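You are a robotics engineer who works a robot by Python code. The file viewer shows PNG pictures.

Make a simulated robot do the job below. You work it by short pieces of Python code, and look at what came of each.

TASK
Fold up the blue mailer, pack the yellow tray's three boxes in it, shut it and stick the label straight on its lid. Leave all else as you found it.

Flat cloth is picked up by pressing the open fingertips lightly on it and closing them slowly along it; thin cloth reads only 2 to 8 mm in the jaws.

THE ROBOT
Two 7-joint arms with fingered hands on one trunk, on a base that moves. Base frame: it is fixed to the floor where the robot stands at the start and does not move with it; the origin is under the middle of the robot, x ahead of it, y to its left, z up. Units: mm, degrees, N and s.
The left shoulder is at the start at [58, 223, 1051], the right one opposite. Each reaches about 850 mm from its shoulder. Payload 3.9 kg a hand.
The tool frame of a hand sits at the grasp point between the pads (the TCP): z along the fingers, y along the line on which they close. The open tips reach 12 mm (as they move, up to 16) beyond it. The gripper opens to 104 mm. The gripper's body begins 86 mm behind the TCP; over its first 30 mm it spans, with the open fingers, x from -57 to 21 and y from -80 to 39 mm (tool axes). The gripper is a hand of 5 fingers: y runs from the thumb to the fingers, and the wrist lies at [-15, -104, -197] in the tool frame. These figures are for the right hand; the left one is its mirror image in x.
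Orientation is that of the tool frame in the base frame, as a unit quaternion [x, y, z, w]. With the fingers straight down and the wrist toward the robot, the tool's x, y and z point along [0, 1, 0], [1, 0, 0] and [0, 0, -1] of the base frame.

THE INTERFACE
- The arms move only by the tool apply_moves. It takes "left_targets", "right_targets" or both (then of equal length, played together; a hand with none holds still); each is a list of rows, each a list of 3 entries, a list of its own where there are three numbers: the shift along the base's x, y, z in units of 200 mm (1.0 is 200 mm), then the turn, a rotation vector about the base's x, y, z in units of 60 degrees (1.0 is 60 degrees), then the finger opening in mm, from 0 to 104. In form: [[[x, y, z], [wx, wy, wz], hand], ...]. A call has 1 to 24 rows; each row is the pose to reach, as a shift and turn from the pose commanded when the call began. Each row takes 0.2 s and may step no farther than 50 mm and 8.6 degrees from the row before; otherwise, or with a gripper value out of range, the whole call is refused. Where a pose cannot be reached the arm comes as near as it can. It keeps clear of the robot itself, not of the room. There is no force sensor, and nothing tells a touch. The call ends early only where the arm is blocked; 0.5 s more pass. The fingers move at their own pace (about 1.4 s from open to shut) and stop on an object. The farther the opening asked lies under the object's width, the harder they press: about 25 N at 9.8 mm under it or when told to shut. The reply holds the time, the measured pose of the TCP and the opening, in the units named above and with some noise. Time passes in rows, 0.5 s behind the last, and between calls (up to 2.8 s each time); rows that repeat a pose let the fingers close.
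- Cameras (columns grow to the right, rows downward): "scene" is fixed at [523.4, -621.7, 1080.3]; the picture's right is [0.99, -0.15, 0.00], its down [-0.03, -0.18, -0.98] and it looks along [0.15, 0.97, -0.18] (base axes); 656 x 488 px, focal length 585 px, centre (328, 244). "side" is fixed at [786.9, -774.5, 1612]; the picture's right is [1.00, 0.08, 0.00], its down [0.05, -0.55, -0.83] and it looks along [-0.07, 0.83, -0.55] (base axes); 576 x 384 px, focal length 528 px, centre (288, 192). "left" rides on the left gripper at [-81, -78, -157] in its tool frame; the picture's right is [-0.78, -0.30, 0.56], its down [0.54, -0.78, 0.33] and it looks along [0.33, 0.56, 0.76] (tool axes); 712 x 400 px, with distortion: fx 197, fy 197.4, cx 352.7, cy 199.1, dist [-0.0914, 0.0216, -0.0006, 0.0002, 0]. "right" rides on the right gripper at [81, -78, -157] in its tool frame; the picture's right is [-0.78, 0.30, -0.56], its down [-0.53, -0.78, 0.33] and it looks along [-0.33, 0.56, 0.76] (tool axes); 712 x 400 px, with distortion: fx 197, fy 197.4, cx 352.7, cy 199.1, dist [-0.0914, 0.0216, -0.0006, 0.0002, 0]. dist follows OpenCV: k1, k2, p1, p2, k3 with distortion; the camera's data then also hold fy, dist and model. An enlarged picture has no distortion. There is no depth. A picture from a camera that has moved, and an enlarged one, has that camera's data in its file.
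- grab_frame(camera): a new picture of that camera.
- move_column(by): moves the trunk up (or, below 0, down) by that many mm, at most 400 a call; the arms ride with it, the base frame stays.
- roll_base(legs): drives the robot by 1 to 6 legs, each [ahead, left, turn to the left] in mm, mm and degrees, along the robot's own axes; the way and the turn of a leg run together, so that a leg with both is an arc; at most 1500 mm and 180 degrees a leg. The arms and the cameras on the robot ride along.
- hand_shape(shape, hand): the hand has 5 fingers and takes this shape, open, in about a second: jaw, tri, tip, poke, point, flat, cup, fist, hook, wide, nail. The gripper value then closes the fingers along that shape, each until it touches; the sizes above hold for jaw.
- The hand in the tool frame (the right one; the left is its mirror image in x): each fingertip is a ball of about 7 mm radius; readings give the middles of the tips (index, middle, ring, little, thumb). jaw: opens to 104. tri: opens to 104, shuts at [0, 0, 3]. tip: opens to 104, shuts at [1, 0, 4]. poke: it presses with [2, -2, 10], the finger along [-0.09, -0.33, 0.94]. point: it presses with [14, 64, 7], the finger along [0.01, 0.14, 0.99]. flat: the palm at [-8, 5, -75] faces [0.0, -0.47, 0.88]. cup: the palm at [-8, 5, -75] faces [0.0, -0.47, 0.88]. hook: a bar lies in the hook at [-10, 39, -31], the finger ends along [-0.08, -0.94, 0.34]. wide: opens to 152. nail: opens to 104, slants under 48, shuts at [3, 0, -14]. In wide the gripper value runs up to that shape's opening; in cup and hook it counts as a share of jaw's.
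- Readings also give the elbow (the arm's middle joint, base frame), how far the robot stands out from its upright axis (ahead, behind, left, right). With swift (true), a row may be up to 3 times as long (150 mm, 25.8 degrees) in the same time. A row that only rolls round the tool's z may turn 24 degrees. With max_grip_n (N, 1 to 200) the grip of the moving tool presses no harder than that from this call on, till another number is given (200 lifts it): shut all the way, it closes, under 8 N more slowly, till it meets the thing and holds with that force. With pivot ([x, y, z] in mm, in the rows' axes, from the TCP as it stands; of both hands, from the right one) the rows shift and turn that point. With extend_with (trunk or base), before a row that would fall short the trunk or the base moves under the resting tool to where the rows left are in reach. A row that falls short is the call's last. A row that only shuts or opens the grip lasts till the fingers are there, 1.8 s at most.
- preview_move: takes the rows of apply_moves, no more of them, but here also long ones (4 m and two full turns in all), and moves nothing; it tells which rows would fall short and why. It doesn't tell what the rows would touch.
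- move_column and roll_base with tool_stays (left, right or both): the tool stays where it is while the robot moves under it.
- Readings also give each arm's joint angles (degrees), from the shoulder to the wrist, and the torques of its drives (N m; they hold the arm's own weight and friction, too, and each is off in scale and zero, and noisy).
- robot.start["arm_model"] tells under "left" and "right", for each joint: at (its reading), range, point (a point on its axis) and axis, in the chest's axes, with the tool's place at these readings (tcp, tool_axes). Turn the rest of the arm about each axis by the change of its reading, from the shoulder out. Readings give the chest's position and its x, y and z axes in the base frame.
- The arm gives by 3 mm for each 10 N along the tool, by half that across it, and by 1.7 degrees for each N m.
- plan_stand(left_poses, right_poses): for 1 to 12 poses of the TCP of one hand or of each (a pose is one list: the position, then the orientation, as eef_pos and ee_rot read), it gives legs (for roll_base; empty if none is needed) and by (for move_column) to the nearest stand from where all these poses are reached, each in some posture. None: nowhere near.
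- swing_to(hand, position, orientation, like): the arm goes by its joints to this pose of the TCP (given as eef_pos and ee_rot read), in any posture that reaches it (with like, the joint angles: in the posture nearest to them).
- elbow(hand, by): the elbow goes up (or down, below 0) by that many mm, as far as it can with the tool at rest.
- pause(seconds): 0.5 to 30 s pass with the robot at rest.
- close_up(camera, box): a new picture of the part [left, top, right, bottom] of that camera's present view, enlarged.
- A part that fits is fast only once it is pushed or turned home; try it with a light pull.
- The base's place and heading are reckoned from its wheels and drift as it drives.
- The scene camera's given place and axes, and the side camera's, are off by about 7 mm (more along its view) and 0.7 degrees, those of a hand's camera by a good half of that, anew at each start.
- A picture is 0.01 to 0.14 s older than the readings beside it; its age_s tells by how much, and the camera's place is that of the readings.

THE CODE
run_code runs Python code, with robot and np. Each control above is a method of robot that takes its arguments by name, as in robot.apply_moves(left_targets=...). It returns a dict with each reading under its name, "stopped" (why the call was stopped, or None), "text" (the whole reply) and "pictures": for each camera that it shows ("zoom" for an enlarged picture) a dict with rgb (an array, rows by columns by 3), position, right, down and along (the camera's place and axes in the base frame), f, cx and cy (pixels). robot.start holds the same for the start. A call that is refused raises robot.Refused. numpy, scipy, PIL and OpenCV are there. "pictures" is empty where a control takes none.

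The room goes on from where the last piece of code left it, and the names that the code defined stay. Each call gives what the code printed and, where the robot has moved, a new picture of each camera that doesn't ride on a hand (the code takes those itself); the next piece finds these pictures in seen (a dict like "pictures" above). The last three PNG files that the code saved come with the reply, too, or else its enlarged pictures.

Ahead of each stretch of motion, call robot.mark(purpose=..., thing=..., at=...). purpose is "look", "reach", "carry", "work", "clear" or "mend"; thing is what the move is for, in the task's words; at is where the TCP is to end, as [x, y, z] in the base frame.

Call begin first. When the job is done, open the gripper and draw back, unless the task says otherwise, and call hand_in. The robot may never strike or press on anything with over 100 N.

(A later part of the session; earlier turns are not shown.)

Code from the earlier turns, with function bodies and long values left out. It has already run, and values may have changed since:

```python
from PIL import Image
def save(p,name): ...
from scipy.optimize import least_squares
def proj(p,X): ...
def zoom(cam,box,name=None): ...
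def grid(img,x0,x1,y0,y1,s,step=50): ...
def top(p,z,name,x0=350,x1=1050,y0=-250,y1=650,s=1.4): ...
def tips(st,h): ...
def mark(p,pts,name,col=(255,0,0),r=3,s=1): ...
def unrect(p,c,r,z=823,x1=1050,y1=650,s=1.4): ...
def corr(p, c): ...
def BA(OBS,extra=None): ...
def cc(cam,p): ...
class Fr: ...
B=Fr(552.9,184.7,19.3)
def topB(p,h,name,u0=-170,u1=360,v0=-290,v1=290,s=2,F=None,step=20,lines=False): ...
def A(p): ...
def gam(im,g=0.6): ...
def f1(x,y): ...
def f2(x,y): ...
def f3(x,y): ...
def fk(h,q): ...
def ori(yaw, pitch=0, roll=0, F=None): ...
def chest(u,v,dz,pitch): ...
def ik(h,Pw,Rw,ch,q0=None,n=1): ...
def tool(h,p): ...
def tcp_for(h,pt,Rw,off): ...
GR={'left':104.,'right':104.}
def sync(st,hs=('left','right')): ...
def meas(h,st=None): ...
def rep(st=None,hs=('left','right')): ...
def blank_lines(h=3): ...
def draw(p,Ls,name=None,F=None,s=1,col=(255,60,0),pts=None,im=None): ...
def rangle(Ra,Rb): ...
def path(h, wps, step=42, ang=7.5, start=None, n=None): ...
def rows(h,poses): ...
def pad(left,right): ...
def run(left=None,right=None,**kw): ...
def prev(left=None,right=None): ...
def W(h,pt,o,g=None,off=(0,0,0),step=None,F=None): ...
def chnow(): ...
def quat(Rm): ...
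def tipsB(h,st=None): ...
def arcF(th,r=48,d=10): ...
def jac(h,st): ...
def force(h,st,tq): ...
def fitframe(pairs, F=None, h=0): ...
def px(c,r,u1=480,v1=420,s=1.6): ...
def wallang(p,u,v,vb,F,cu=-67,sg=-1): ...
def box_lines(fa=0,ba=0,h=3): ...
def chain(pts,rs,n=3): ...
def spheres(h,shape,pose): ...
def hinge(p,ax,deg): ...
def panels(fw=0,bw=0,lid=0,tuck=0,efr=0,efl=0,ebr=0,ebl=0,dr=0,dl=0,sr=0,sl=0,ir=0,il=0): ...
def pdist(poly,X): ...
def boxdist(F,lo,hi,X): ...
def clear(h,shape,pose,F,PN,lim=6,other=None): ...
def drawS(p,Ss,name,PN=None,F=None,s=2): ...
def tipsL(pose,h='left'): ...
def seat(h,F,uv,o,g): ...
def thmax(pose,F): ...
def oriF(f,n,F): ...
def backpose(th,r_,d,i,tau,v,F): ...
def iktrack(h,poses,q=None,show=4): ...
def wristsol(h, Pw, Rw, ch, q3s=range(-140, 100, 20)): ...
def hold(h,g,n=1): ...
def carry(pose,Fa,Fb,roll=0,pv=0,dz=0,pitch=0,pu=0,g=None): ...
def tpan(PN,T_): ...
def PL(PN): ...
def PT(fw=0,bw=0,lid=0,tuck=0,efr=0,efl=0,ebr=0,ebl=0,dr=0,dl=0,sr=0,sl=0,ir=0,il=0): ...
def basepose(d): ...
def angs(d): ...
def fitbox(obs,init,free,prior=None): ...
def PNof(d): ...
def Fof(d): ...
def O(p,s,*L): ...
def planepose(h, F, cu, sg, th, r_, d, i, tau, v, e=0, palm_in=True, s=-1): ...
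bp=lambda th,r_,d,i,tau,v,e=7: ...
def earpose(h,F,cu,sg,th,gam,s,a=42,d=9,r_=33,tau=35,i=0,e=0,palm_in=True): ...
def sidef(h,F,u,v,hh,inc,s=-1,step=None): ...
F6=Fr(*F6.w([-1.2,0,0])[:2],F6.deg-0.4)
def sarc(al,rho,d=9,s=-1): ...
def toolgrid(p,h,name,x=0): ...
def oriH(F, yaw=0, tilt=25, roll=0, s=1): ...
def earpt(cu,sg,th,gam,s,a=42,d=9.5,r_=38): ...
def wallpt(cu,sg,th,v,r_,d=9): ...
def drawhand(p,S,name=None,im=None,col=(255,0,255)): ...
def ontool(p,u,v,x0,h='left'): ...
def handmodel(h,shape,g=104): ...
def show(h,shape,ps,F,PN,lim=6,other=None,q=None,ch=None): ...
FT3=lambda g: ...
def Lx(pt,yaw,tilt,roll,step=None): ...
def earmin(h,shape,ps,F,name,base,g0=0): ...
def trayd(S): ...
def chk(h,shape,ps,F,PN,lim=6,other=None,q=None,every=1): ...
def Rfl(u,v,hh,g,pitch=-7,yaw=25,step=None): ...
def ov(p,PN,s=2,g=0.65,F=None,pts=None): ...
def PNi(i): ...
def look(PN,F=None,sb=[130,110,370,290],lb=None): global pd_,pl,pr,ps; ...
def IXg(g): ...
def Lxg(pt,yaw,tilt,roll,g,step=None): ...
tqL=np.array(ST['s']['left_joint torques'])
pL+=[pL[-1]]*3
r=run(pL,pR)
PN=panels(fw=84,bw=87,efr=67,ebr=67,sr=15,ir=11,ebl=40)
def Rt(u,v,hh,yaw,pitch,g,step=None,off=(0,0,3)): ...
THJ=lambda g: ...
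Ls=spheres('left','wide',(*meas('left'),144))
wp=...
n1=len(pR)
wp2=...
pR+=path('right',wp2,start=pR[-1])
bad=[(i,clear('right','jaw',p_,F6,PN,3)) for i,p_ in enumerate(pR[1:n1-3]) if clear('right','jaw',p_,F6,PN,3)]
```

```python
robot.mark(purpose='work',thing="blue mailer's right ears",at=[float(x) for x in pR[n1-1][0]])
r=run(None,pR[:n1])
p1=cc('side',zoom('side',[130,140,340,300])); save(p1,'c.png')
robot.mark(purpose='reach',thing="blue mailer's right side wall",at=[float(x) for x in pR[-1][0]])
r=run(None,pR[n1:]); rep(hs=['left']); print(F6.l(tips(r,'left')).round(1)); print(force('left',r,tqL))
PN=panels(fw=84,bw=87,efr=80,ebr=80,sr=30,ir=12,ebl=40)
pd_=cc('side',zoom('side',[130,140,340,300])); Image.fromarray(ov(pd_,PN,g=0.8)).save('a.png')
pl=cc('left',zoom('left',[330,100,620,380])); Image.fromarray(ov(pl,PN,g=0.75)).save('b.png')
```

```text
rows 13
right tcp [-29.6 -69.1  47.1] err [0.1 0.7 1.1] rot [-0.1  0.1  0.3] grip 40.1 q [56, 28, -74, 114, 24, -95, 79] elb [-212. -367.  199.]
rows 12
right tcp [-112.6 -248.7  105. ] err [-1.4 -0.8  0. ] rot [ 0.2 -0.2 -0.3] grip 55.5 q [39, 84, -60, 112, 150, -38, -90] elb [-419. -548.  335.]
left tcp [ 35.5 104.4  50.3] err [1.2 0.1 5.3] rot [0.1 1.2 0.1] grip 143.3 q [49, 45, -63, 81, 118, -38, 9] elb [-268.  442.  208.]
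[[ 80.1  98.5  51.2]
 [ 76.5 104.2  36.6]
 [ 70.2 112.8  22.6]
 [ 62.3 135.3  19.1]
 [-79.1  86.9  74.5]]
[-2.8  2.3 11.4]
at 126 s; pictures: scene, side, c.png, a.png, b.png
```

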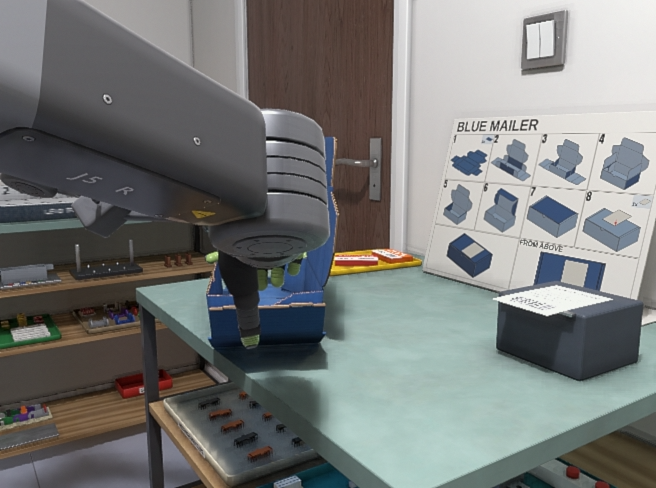

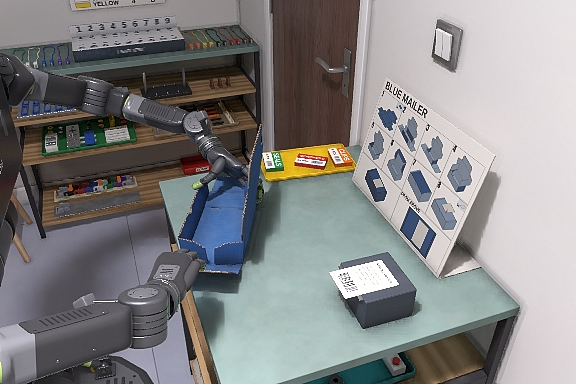

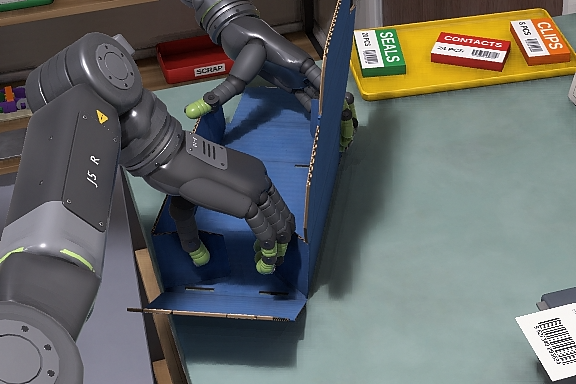

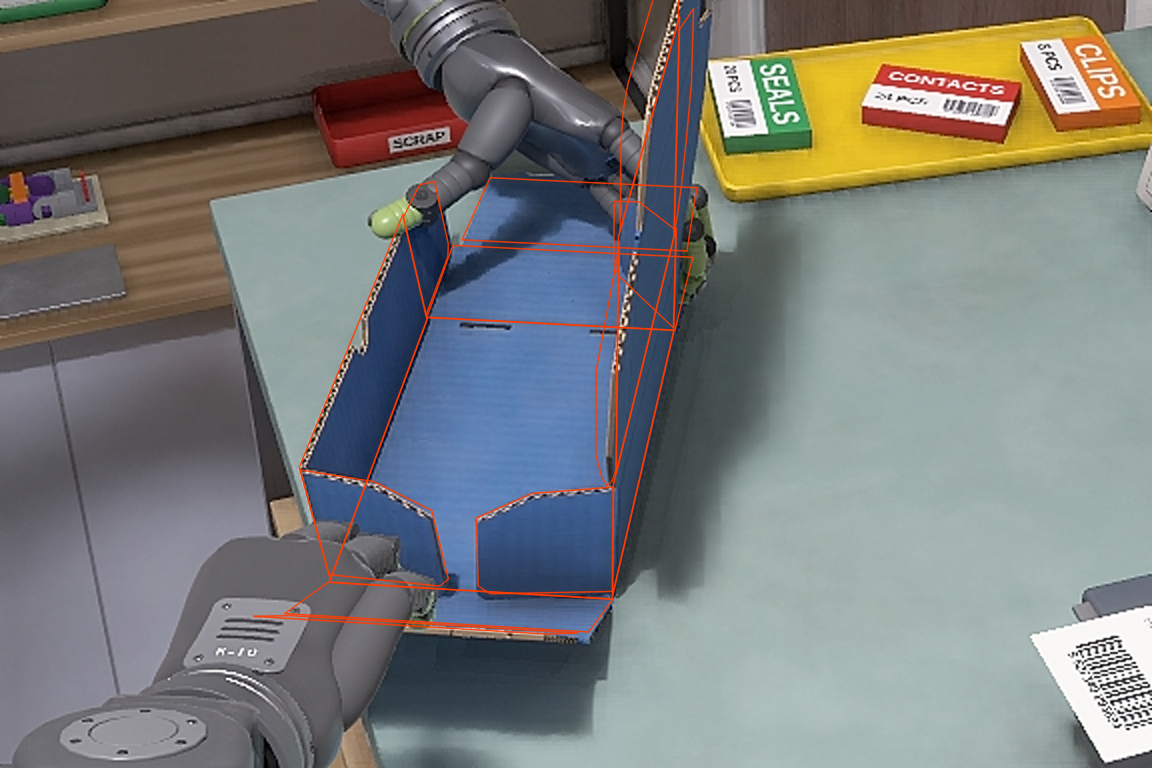

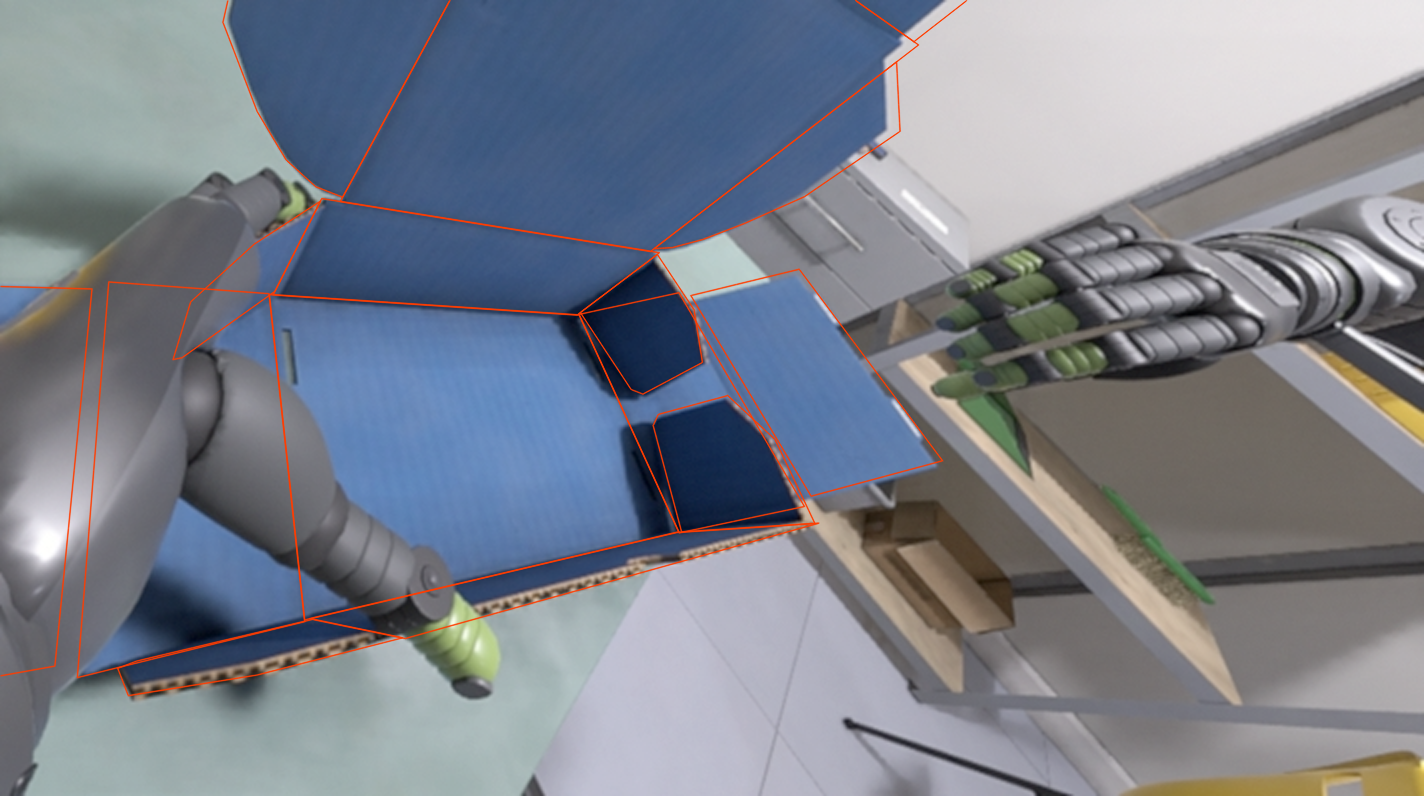

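```python
def inpt(al,ph,rho,d,s=-1):
    a=np.radians(al); b=np.radians(al+ph/2); c=np.radians(al+ph)
    x=107.5+70*np.cos(a)+6*np.cos(b)+rho*np.cos(c)+d*np.sin(c); z=1.5+70*np.sin(a)+6*np.sin(b)+rho*np.sin(c)-d*np.cos(c)
    return s*x,z
def Rth(vh,pitch,g,u=-12,step=None): return W('right',(u,vh[0],vh[1]),(90,pitch,0),g,THJ(g),F=F6,step=step)
def Rfi(vh,pitch,g,u=-2,step=None): return W('right',(u,vh[0],vh[1]),(90,pitch,0),g,FT3(g),F=F6,step=step)
sch=[(28,11,54),(45,20,51),(60,29,48),(75,40,45),(85,55,42),(87,75,40),(87,95,38)]
wp=[Rth((-262,62),32,56),Rth(inpt(28,11,70,15),33,56,step=28),Rth(inpt(28,11,55,12),33,56,step=18)]
wp+=[Rth(inpt(a,p_,ro,8.7),33,56,step=26) for a,p_,ro in sch[1:]]
pA=path('right',wp)
wp=[Rth(inpt(a,p_,ro,d),33,56,step=32) for a,p_,ro,d in((87,72,41,8.7),(76,56,43,8.7),(60,49,45,9),(46,45,47,10))]+[Rth((-205,108),33,62),Rth((-245,104),33,70)]
pB=path('right',wp,start=pA[-1])
base=dict(fw=84,bw=87,efr=88,ebr=88,ebl=40)
for i,p_ in enumerate(pA+pB):
    c=clear('right','jaw',p_,F6,panels(**base,sr=28,ir=11) if i<6 else {k:v for k,v in panels(**base).items() if k not in('outr','inr')},8,Ls)
    print(i,F6.l(spheres('right','jaw',p_)['thumb'][-1,:3]).round(0),F6.l(spheres('right','jaw',p_)['middle'][-1,:3]).round(0),c)
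prev(None,pA+pB); prev(None,pA[:5]); q=iktrack('right',pA+pB)
```

```text
0 [ -14. -283.   66.] [  -3. -221.  101.] []
1 [ -12. -251.   65.] [  -1. -190.  102.] []
2 [ -12. -231.   66.] [  -1. -170.  104.] ['thumb-inr:3']
3 [ -12. -215.   69.] [  -1. -154.  107.] ['thumb-inr:-10']
4 [ -12. -197.   92.] [  -1. -136.  130.] []
5 [ -12. -176.  107.] [  -1. -115.  145.] []
6 [ -12. -152.  116.] [ -1. -91. 154.] []
7 [ -12. -127.  119.] [ -1. -66. 157.] []
8 [ -12. -101.  118.] [ -1. -41. 155.] []
9 [-12. -79. 106.] [ -1. -18. 144.] []
10 [-12. -69.  83.] [ -1.  -8. 121.] []
11 [-12. -81. 106.] [ -1. -20. 144.] []
12 [ -12. -110.  113.] [ -1. -49. 151.] []
13 [ -12. -138.  114.] [ -1. -77. 151.] []
14 [ -12. -165.  105.] [  -1. -104.  142.] []
15 [ -12. -204.  108.] [  -1. -139.  149.] []
16 [ -12. -245.  104.] [  -1. -173.  149.] []
rows 17 every row is in reach
right fingertips at the last pose, as now bent (base frame): [[531.0, 30.0, 965.0], [548.0, 30.0, 965.0], [564.0, 28.0, 968.0], [580.0, 23.0, 979.0], [537.0, -30.0, 927.0]]
rows 5 every row is in reach
right fingertips at the last pose, as now bent (base frame): [[531.0, 72.0, 949.0], [548.0, 72.0, 949.0], [564.0, 70.0, 952.0], [580.0, 65.0, 964.0], [537.0, 12.0, 911.0]]
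   0 [  8.  62. -19. 110. 119. -49. -68.] 0.1 [-421. -511.  212.]
   4 [ 16.  42. -16. 112.  96. -57. -49.] 0.0 [-377. -440.  134.]
   8 [ 34.  37. -36. 110.  86. -49. -34.] 0.0 [-301. -414.  151.]
   12 [ 32.  37. -34. 110.  87. -50. -36.] 0.0 [-308. -416.  147.]
   16 [ 12.  45.  -8. 114. 102. -62. -52.] 0.0 [-398. -456.  143.]
at 126 s; pictures: scene, side
```

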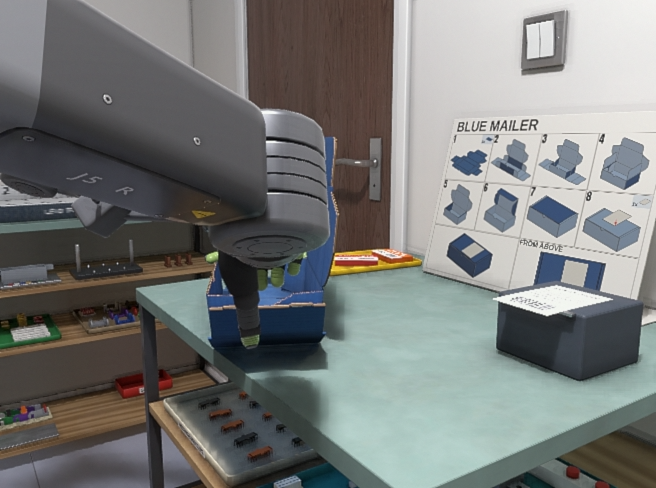

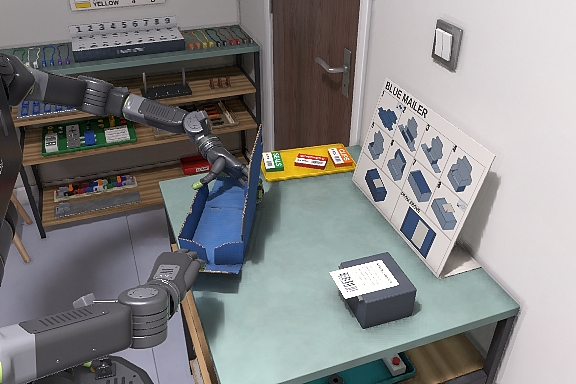

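```python
pA=[Rth((-290,68),30,56),Rth((-255,55),32,56),Rth(inpt(28,11,54,17),33,56)]
pA+=[Rth(inpt(a,p_,ro,d),33,56) for a,p_,ro,d in((31,12,53,9.5),(41,17,52,8.7),(51,23,50,8.7),(61,30,48,8.7),(71,37,46,8.7),(80,46,44,8.7),(86,60,42,8.7),(87,78,40,8.7),(87,95,38,8.7))]
pB=[Rth(inpt(a,p_,ro,d),33,56) for a,p_,ro,d in((86,70,41,8.7),(76,56,43,8.7),(62,50,45,9),(48,46,47,10))]+[Rth((-200,108),33,62),Rth((-240,104),33,70)]
robot.mark(purpose='work',thing="blue mailer's right side wall",at=[float(x) for x in pB[-1][0]])
r=run(None,pA+pB); rep(hs=['left']); print(F6.l(tips(r,'left')).round(1)); print(force('left',r,tqL))
PN=panels(fw=84,bw=87,efr=85,ebr=85,sr=46,ir=45,ebl=40)
pd_=cc('side',zoom('side',[130,140,340,300])); Image.fromarray(ov(pd_,PN,g=0.8)).save('a.png')
pl=cc('left',zoom('left',[330,100,620,380])); Image.fromarray(ov(pl,PN,g=0.75)).save('b.png')
pr=cc('right',zoom('right',[230,20,480,260])); Image.fromarray(ov(pr,PN,g=0.75)).save('c.png')
```

```text
rows 18
right tcp [ -75.9 -166.3  126.3] err [-1.6 -1.  -2.8] rot [ 0.1  0.1 -0. ] grip 69.0 q [48, 72, -65, 114, 139, -31, -75] elb [-369. -530.  293.]
left tcp [ 35.6 104.8  51.1] err [1.3 0.5 6.1] rot [-0.   1.3  0. ] grip 143.4 q [49, 45, -63, 81, 118, -38, 9] elb [-267.  439.  211.]
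[[ 80.1  98.8  51.9]
 [ 76.3 105.6  37. ]
 [ 71.3 113.   23.4]
 [ 62.3 135.5  19.8]
 [-79.1  87.5  75.3]]
[-2.9  1.1 11.6]
at 130 s; pictures: scene, side, a.png, b.png, c.png
```

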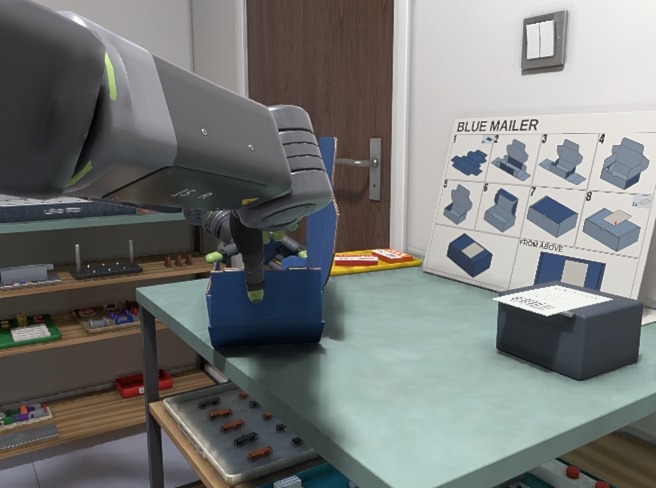

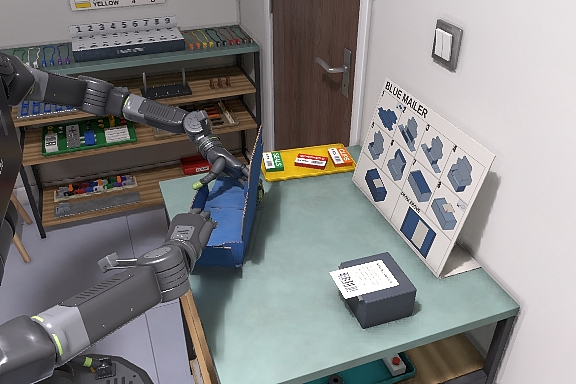

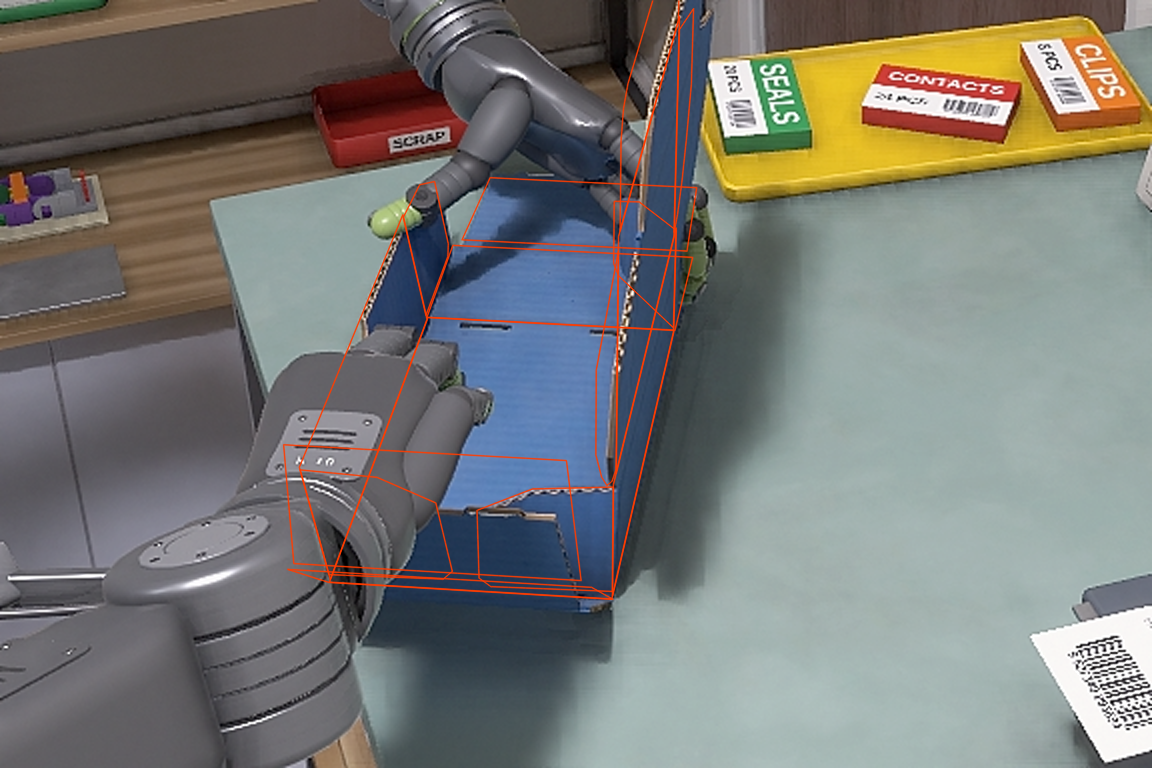

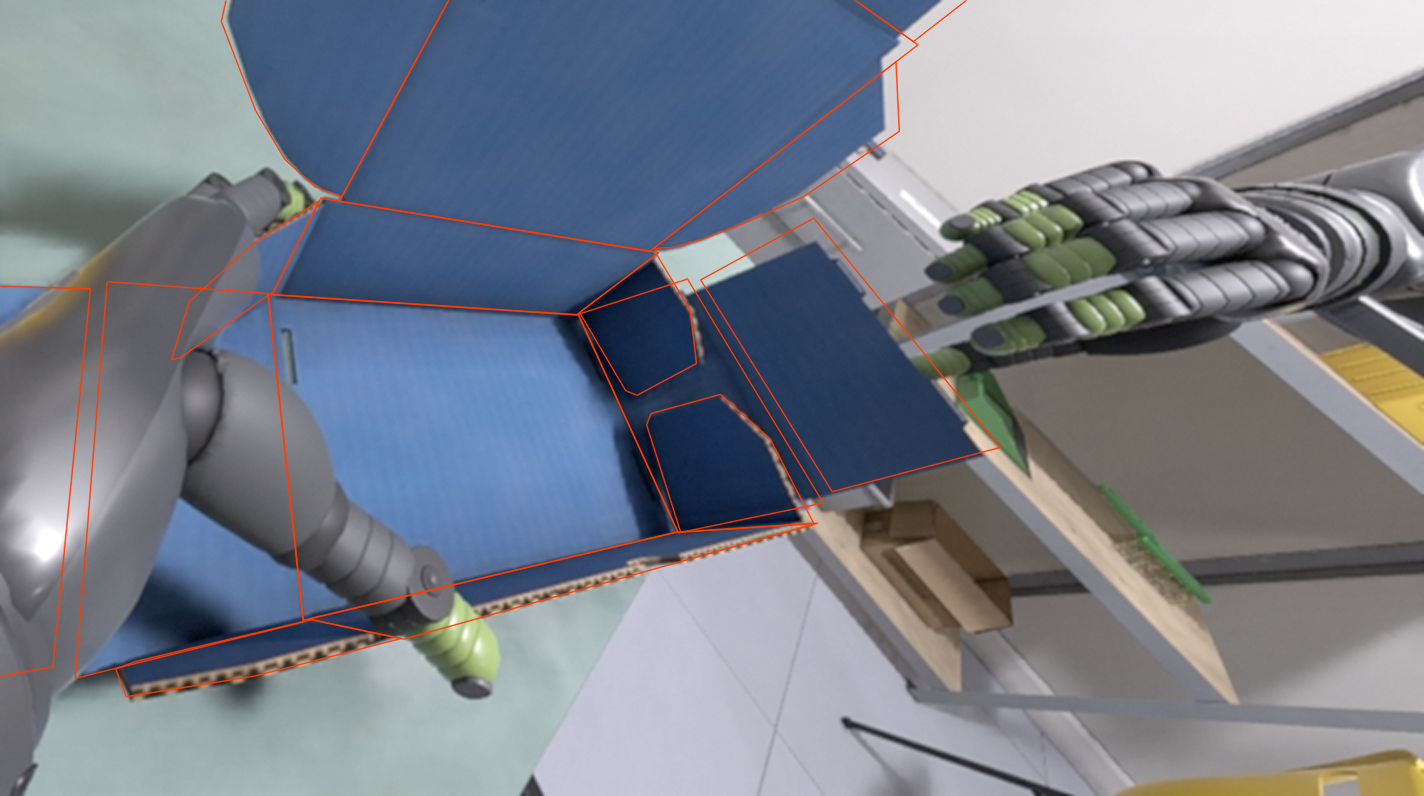

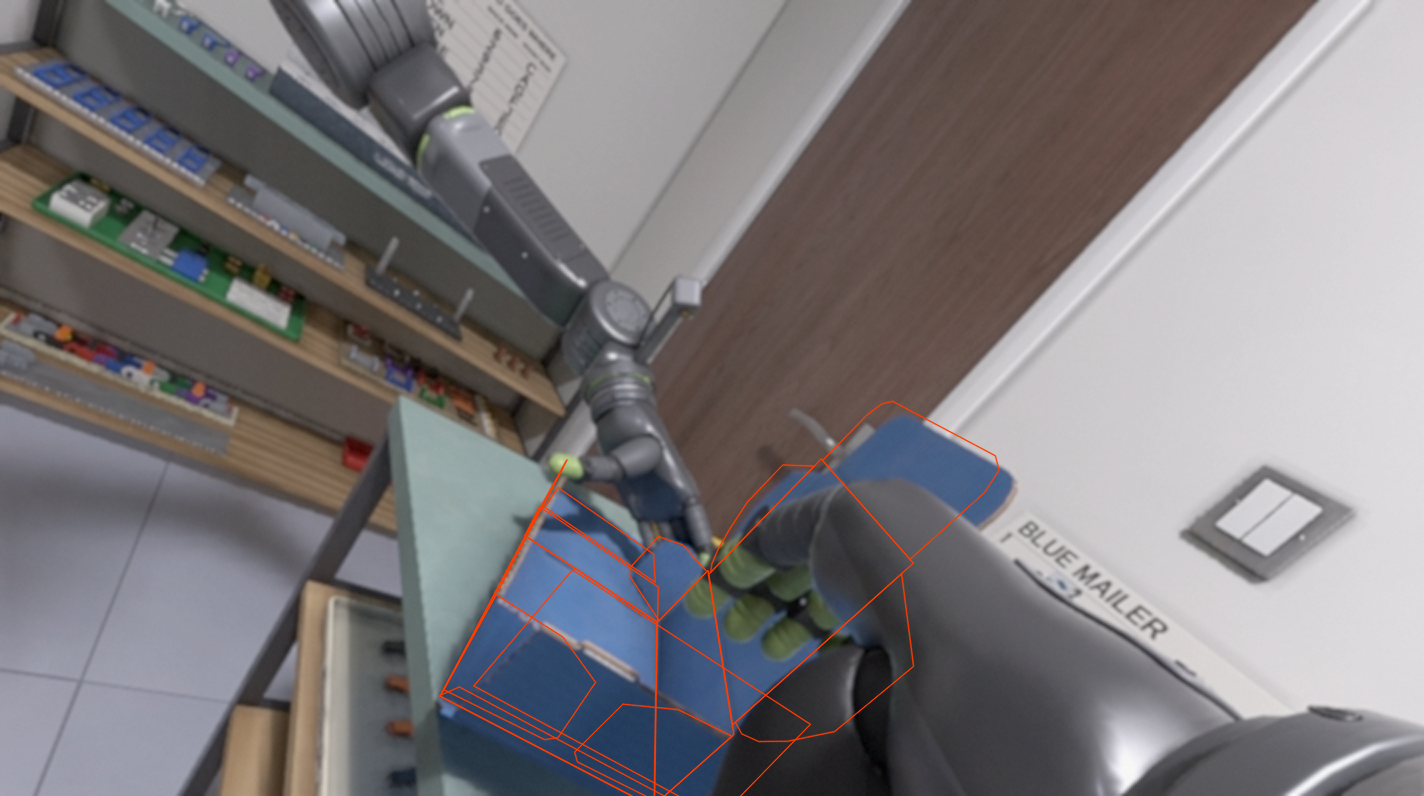

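```python
f6=B.l(F6.w([0,0,0])); y6=np.degrees(np.arctan2(*(B.R.T@F6.R)[[1,0],0])); print(f6,y6)
def fitang(obs,init,free,F):
    def res(x):
        d=dict(init); d.update(zip(free,x)); Tp=PT(**d); r=[]
        for p,u,v,n,pt in obs:
            X=F.w((Tp[n]@[pt[0],pt[1],pt[2] if len(pt)>2 else 1.5,1])[:3]); r+=list((proj(p,X)-[u,v])*((X-p['position'])@p['along'])/p['f'])
        return np.array(r)
    s=least_squares(res,[init[k] for k in free]); print(dict(zip(free,s.x.round(1))),s.fun.round(1)); d=dict(init); d.update(zip(free,s.x)); return d
d=fitang(O(pd_,2,(556,518,'inr',(61,-249.5)),(578,607,'inr',(64,-183.5)))+O(pl,2,(818,243,'inr',(61,-249.5)),(977,452,'inr',(-61,-249.5))),dict(fw=84,bw=87,efr=85,ebr=85,sr=40,ir=40,ebl=40),['sr','ir'],F6)
print(inpt(d['sr'],d['ir'],69.5,0))
```

```text
[ 5.8 23.7  0. ] -19.61337114997974
{'sr': np.float64(36.0), 'ir': np.float64(39.6)} [ 0.   1.8 -0.1  1.6 -2.5 -3.9  3.1 -0.9]
(np.float64(-184.8947331777352), np.float64(114.86904392649991))
at 130 s; pictures: none, as the robot has not moved
```

```python
def outpt(al,ro,d,s=-1):
    a=np.radians(al); return s*(107.5+ro*np.cos(a)+d*np.sin(a)),1.5+ro*np.sin(a)-d*np.cos(a)
def two(h,F,fi,th,u=-2,s=-1,step=None):
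    dv,dh=-s*(fi[0]-th[0]),fi[1]-th[1]; D=np.hypot(dv,dh); g=max(D-15.3,0); pit=np.degrees(np.arctan2(dh,dv)+np.arcsin(2/D))
    return W(h,(u,fi[0],fi[1]),(-s*90,pit,0),g,FT3(g),F=F,step=step)
wp=[Rfi((-203,128),35,70),Rfi(inpt(36,40,50,20),36,70,step=25),Rfi(inpt(36,40,49,11),37,70,step=15)]
wp+=[Rfi(inpt(a,p_,ro,d),pt,g,step=22) for a,p_,ro,d,pt,g in((46,46,47,10,39,68),(56,54,45,9.5,41,64),(64,66,42,9,43,58),(69,82,39,8.8,45,52))]
wp+=[two('right',F6,inpt(a,p_,ro,8.6),outpt(a,rt,8.6),step=16) for a,p_,ro,rt in((76,94,38,52),(83,98,38,51),(88,114,38,48),(89,133,39,43),(90,152,41,37),(90,167,42,33))]
pA=path('right',wp)
for i,p_ in enumerate(pA):
    c=clear('right','jaw',p_,F6,panels(**base,sr=36,ir=40) if i<4 else {k:v for k,v in panels(**base).items() if k not in('outr','inr')},8,Ls)
    S=spheres('right','jaw',p_); print(i,F6.l(S['thumb'][-1,:3]).round(0),F6.l(S['middle'][-1,:3]).round(0),round(p_[2]),round(np.degrees(np.arcsin(p_[1][2,1]))),c)
prev(None,pA); prev(None,pA[:11])
```

```text
0 [ -13. -274.   81.] [  -2. -203.  128.] 70 35 []
1 [ -13. -272.   50.] [  -2. -202.   99.] 70 36 []
2 [ -13. -262.   43.] [  -2. -193.   93.] 70 37 ['index-inr:2', 'middle-inr:2', 'ring-inr:3']
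3 [ -13. -242.   50.] [  -2. -175.  101.] 69 38 ['index-inr:-3', 'middle-inr:-3', 'ring-inr:-5', 'little-inr:-2']
4 [ -13. -219.   58.] [  -2. -156.  109.] 66 40 []
5 [ -13. -196.   61.] [  -2. -136.  111.] 63 41 []
6 [ -13. -171.   60.] [  -2. -117.  109.] 58 43 []
7 [ -13. -148.   53.] [  -2. -100.   99.] 52 45 []
8 [ -13. -131.   50.] [ -2. -87.  91.] 44 45 []
9 [ -13. -124.   51.] [ -2. -76.  86.] 43 38 ['thumb-efr:7']
10 [ -13. -120.   51.] [ -2. -70.  79.] 42 31 ['thumb-efr:3']
11 [ -13. -118.   49.] [ -2. -66.  70.] 40 23 ['thumb-efr:1']
12 [ -13. -117.   46.] [ -2. -68.  58.] 35 16 ['thumb-efr:1']
13 [ -13. -116.   41.] [ -2. -72.  45.] 29 9 ['thumb-efr:-0']
14 [ -13. -116.   34.] [ -2. -83.  33.] 17 1 ['thumb-efr:-0']
rows 15 every row is in reach
right fingertips at the last pose, as now bent (base frame): [[531.0, 151.0, 854.0], [548.0, 151.0, 854.0], [564.0, 151.0, 858.0], [580.0, 152.0, 871.0], [536.0, 66.0, 853.0]]
rows 11 every row is in reach
right fingertips at the last pose, as now bent (base frame): [[531.0, 151.0, 906.0], [548.0, 150.0, 906.0], [564.0, 148.0, 909.0], [580.0, 143.0, 921.0], [536.0, 77.0, 863.0]]
at 130 s; pictures: scene, side
```

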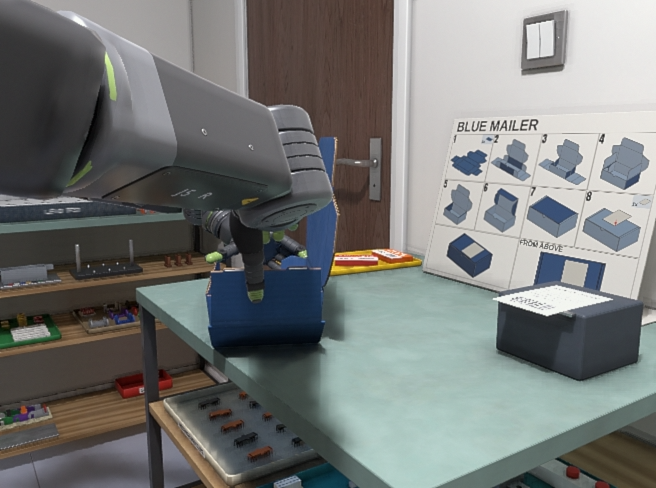

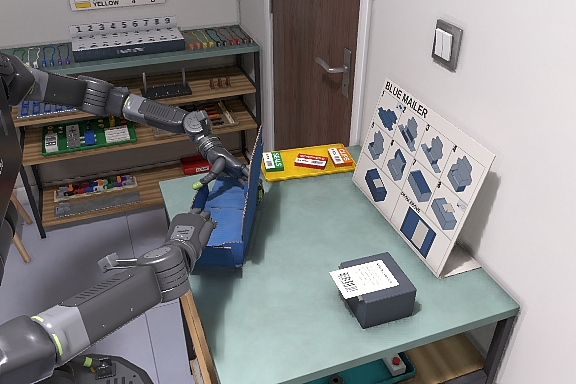

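```python
def qg(ps,g0):
    out=[]
    for p_ in ps:
        if abs(p_[2]-g0)>=3: g0=round(p_[2],1)
        out.append((p_[0],p_[1],g0))
    return out
pA=qg(pA,GR['right'])
robot.mark(purpose='work',thing="blue mailer's right inner wall",at=[float(x) for x in pA[12][0]])
r=run(None,pA[:13]); rep(hs=['left']); print(F6.l(tips(r,'right')).round(1)); print(F6.l(tips(r,'left')).round(1)); print(force('left',r,tqL))
PN=panels(fw=84,bw=87,efr=89,ebr=89,sr=89,ir=133,ebl=40)
pd_=cc('side',zoom('side',[130,140,340,300])); Image.fromarray(ov(pd_,PN,g=0.8)).save('a.png')
pl=cc('left',zoom('left',[380,140,600,340])); Image.fromarray(ov(pl,PN,g=0.6)).save('b.png')
pr=cc('right',zoom('right',[230,90,480,330])); Image.fromarray(ov(pr,PN,g=0.6)).save('c.png')
```

```text
rows 13
right tcp [-38.4 -60.2  57.7] err [-0.6 -0.6  3. ] rot [-0.2 -0.5 -0.1] grip 38.3 q [80, 48, -103, 106, 95, -20, -24] elb [-229. -455.  315.]
left tcp [ 35.6 104.7  51.2] err [1.3 0.4 6.2] rot [-0.   1.3  0. ] grip 143.4 q [49, 45, -63, 81, 118, -38, 9] elb [-267.  439.  211.]
[[ -19.3  -68.4   60.5]
 [  -2.6  -66.6   61.8]
 [  13.7  -72.6   64.2]
 [  29.7  -73.    76. ]
 [ -13.4 -118.9   47.4]]
[[ 80.1  98.7  52. ]
 [ 76.3 105.5  37.1]
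 [ 70.7 112.9  24.2]
 [ 62.4 135.4  19.9]
 [-79.1  88.   74.1]]
[-1.9  0.1 10.8]
at 134 s; pictures: scene, side, a.png, b.png, c.png
```

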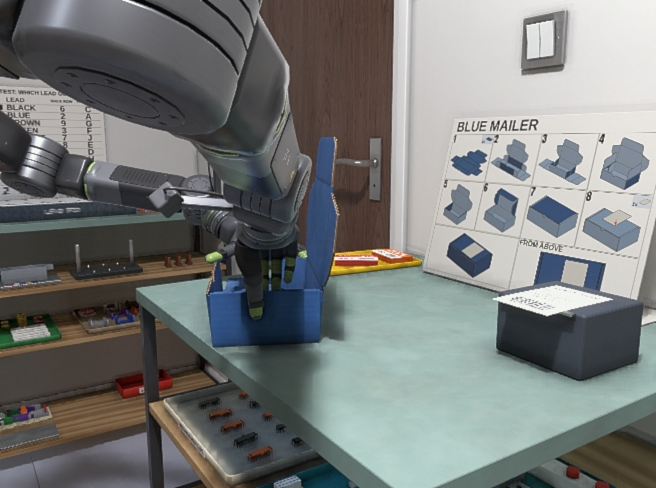

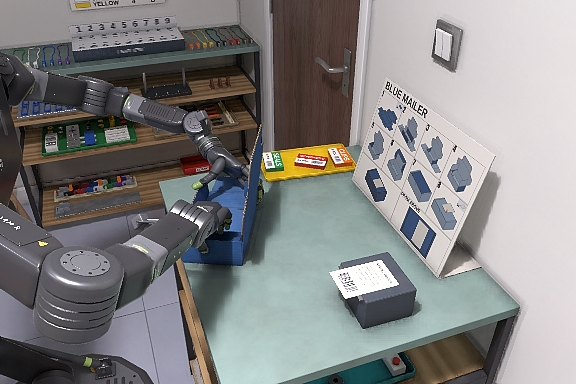

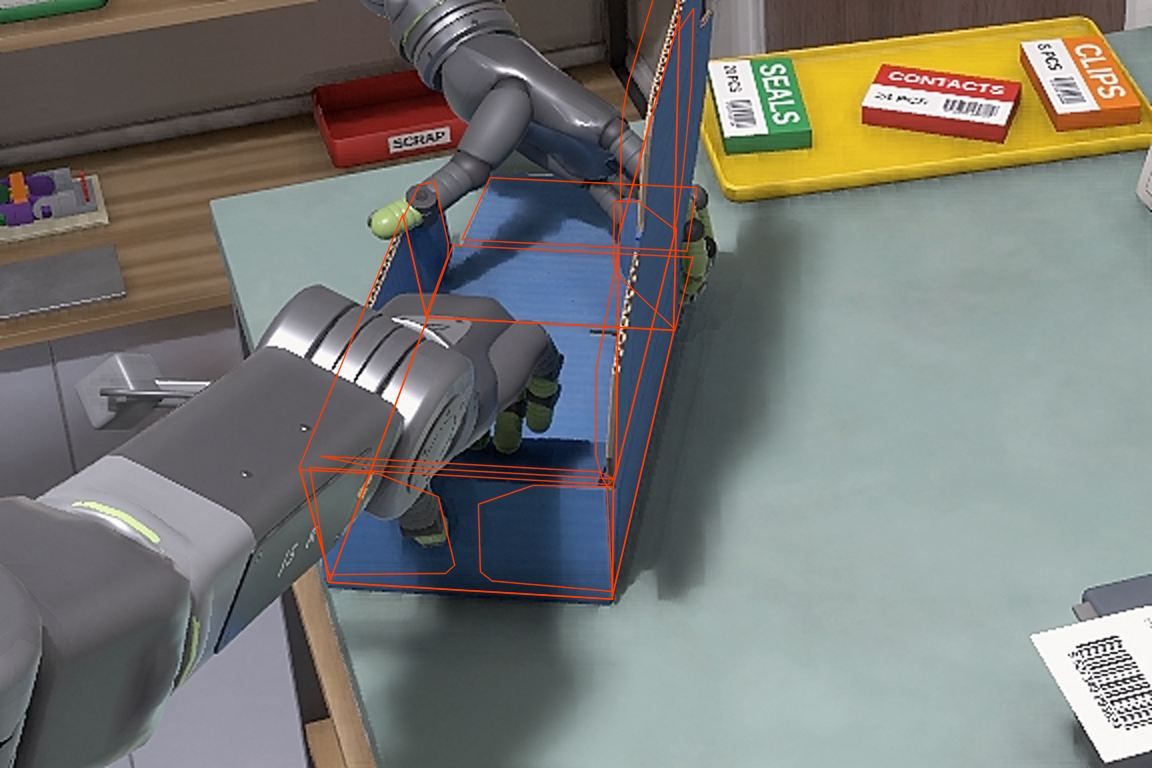

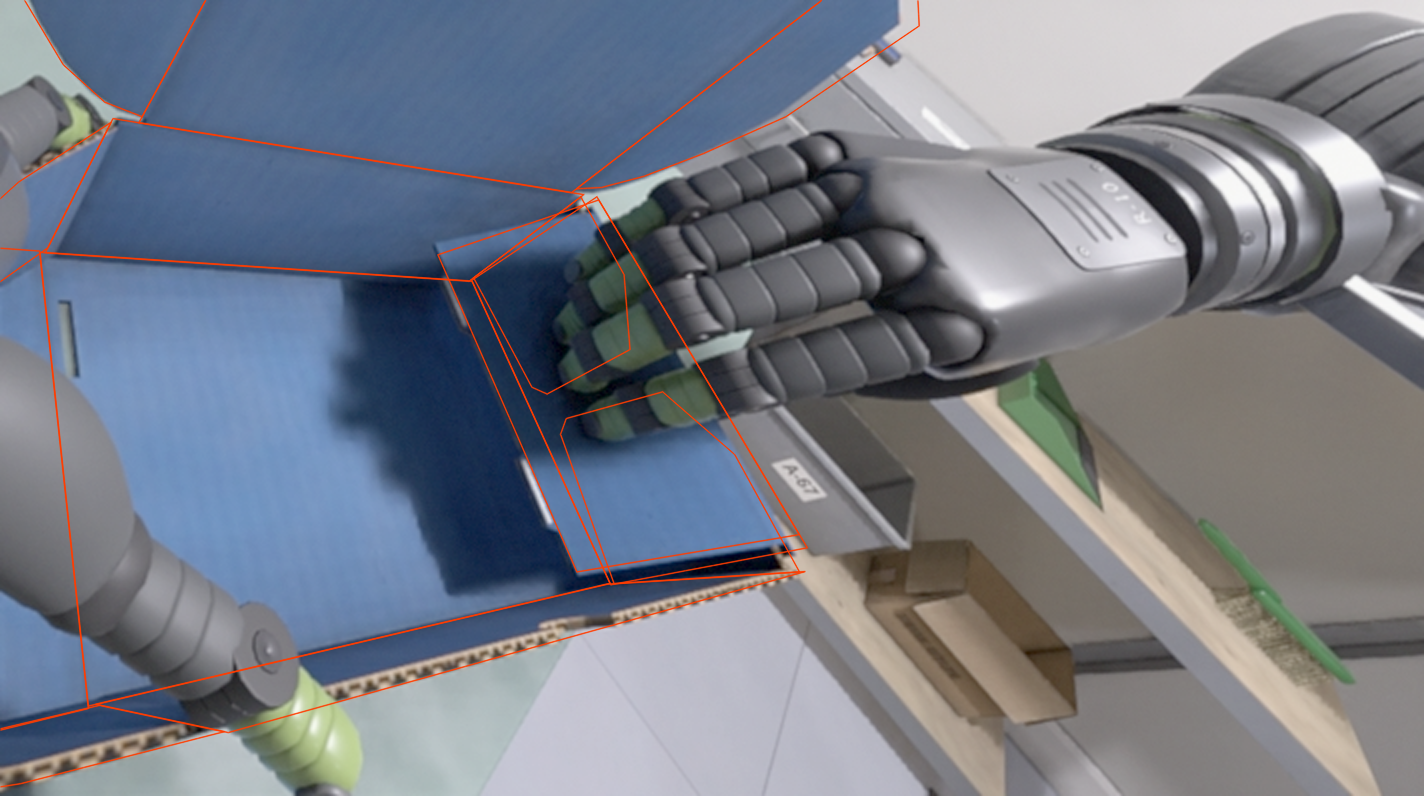

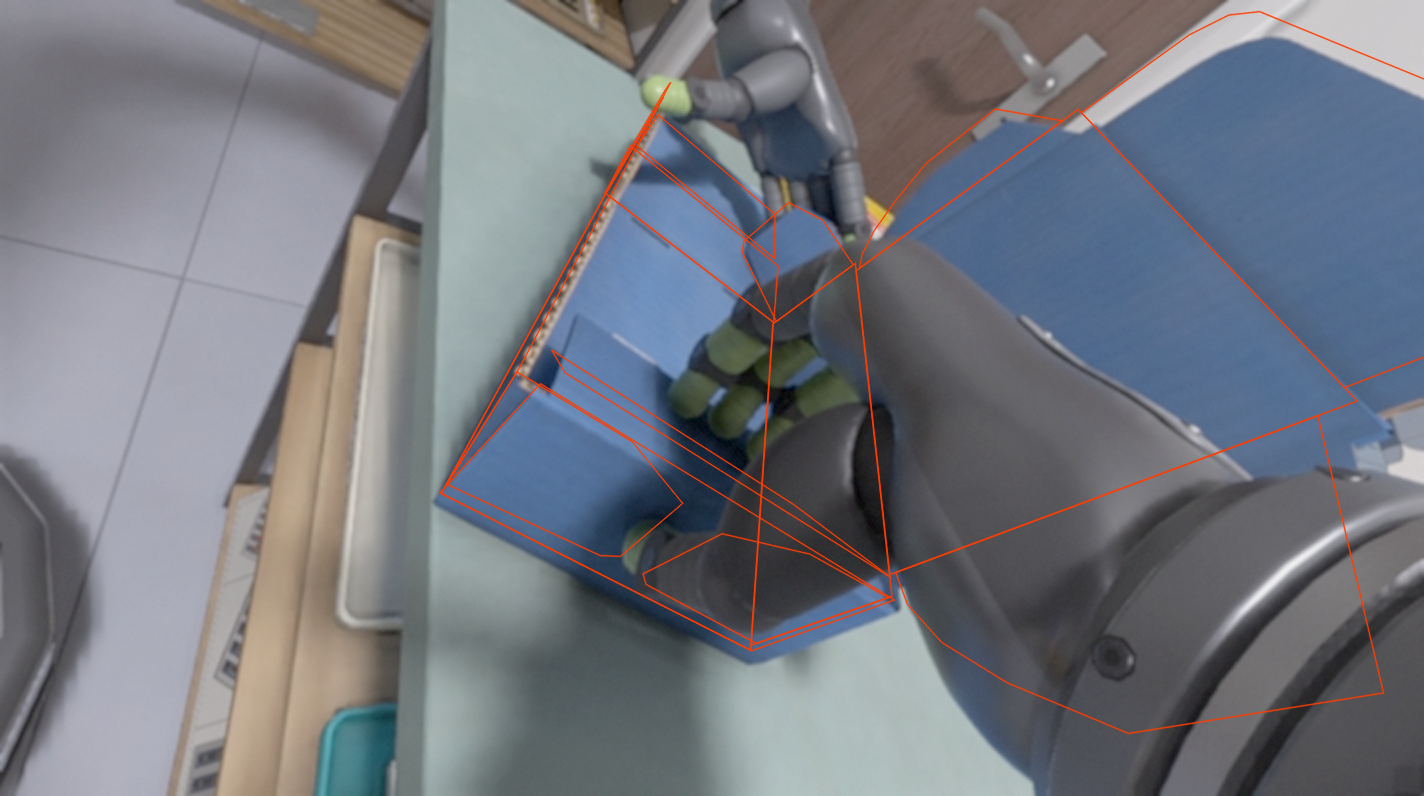

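```python
pB=[pA[13],pA[14],W('right',(-13,-104,34),(90,-2,0),8,(0,0,3),F=F6),W('right',(-13,-104,33),(90,-2,0),0,(0,0,3),F=F6),W('right',(-13,-104,33),(90,-2,0),0,(0,0,3),F=F6)]
robot.mark(purpose='work',thing="blue mailer's right inner wall",at=[float(x) for x in pB[-1][0]])
r=run(None,pB); print(r['text']); rep(hs=['left']); print(F6.l(tips(r,'right')).round(1)); print(F6.l(tips(r,'left')).round(1))
PN=panels(fw=84,bw=87,efr=90,ebr=90,sr=90,ir=180,ebl=40)
pl=cc('left',zoom('left',[410,170,560,310])); Image.fromarray(ov(pl,{},g=0.5)).save('b.png'); Image.fromarray(ov(pl,PN,g=0.5)).save('a.png')
pr=cc('right',zoom('right',[250,130,450,320])); Image.fromarray(ov(pr,PN,g=0.6)).save('c.png')
```

```text
rows 5
right tcp [-43.7 -70.5  35.9] err [-2.3 -0.8 -0.1] rot [ 0.2 -0.2 -0.1] grip 26.4 q [87, 39, -108, 104, 85, -35, -7] elb [-194. -421.  338.]
time_s: 135.3
left_eef_pos: [552.2, 295.5, 871.0]
left_ee_rot: [0.571, 0.653, -0.377, 0.324]
left_grip_width: 143.3
left_shape: wide
left_fingertips: [[-5.6, 79.1, -11.3], [11.1, 77.7, -9.6], [26.6, 74.2, -9.5], [42.7, 68.0, -26.7], [-9.4, -82.2, -13.0]]
left_joint angles: [48.7, 45.1, -63.0, 81.2, 117.6, -38.0, 8.9]
left_joint torques: [9.74, 5.23, 2.21, 1.56, -0.88, 0.24, -0.76]
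left_elbow: [153.4, 510.4, 1032.7]
right_eef_pos: [535.0, 103.7, 855.9]
right_ee_rot: [0.004, 1.0, -0.015, 0.001]
right_grip_width: 26.4
right_shape: jaw
right_fingertips: [[5.7, 18.1, 3.2], [-10.0, 19.2, 2.8], [-26.6, 17.9, -0.2], [-42.8, 18.8, -11.7], [0.8, -16.1, 1.5]]
right_joint angles: [86.7, 39.4, -108.1, 103.6, 84.9, -35.3, -6.9]
right_joint torques: [15.32, -0.01, 7.6, 0.25, 0.12, 0.82, -0.1]
right_elbow: [508.5, -276.5, 1158.2]
right joints allow a turn about the tool's z of: [160.0, -160.0]
trunk travel left (down, up): [-304.0, 87.0]
robot x, y, heading: [106.8, 26.5, 18.9]
stands out: [608.0, 365.0, 519.0, 489.0]
chest position: [86.0, 21.2, 1191.8]
chest axes: [[0.9456, 0.3239, -0.0289], [-0.3241, 0.946, -0.0002], [0.0273, 0.0095, 0.9996]]
left tcp [ 36.  104.8  51. ] err [1.6 0.4 6. ] rot [-0.   1.3  0. ] grip 143.3 q [49, 45, -63, 81, 118, -38, 9] elb [-269.  439.  213.]
[[ -20.6  -87.4   32.1]
 [  -4.9  -86.3   32.5]
 [  11.7  -87.6   35.6]
 [  27.9  -86.4   47.1]
 [ -15.7 -121.5   34.9]]
[[ 80.4  98.9  51.8]
 [ 76.6 105.7  36.9]
 [ 71.  113.1  24. ]
 [ 62.6 135.6  19.7]
 [-78.8  87.4  75.7]]
at 135 s; pictures: scene, side, b.png, a.png, c.png
```

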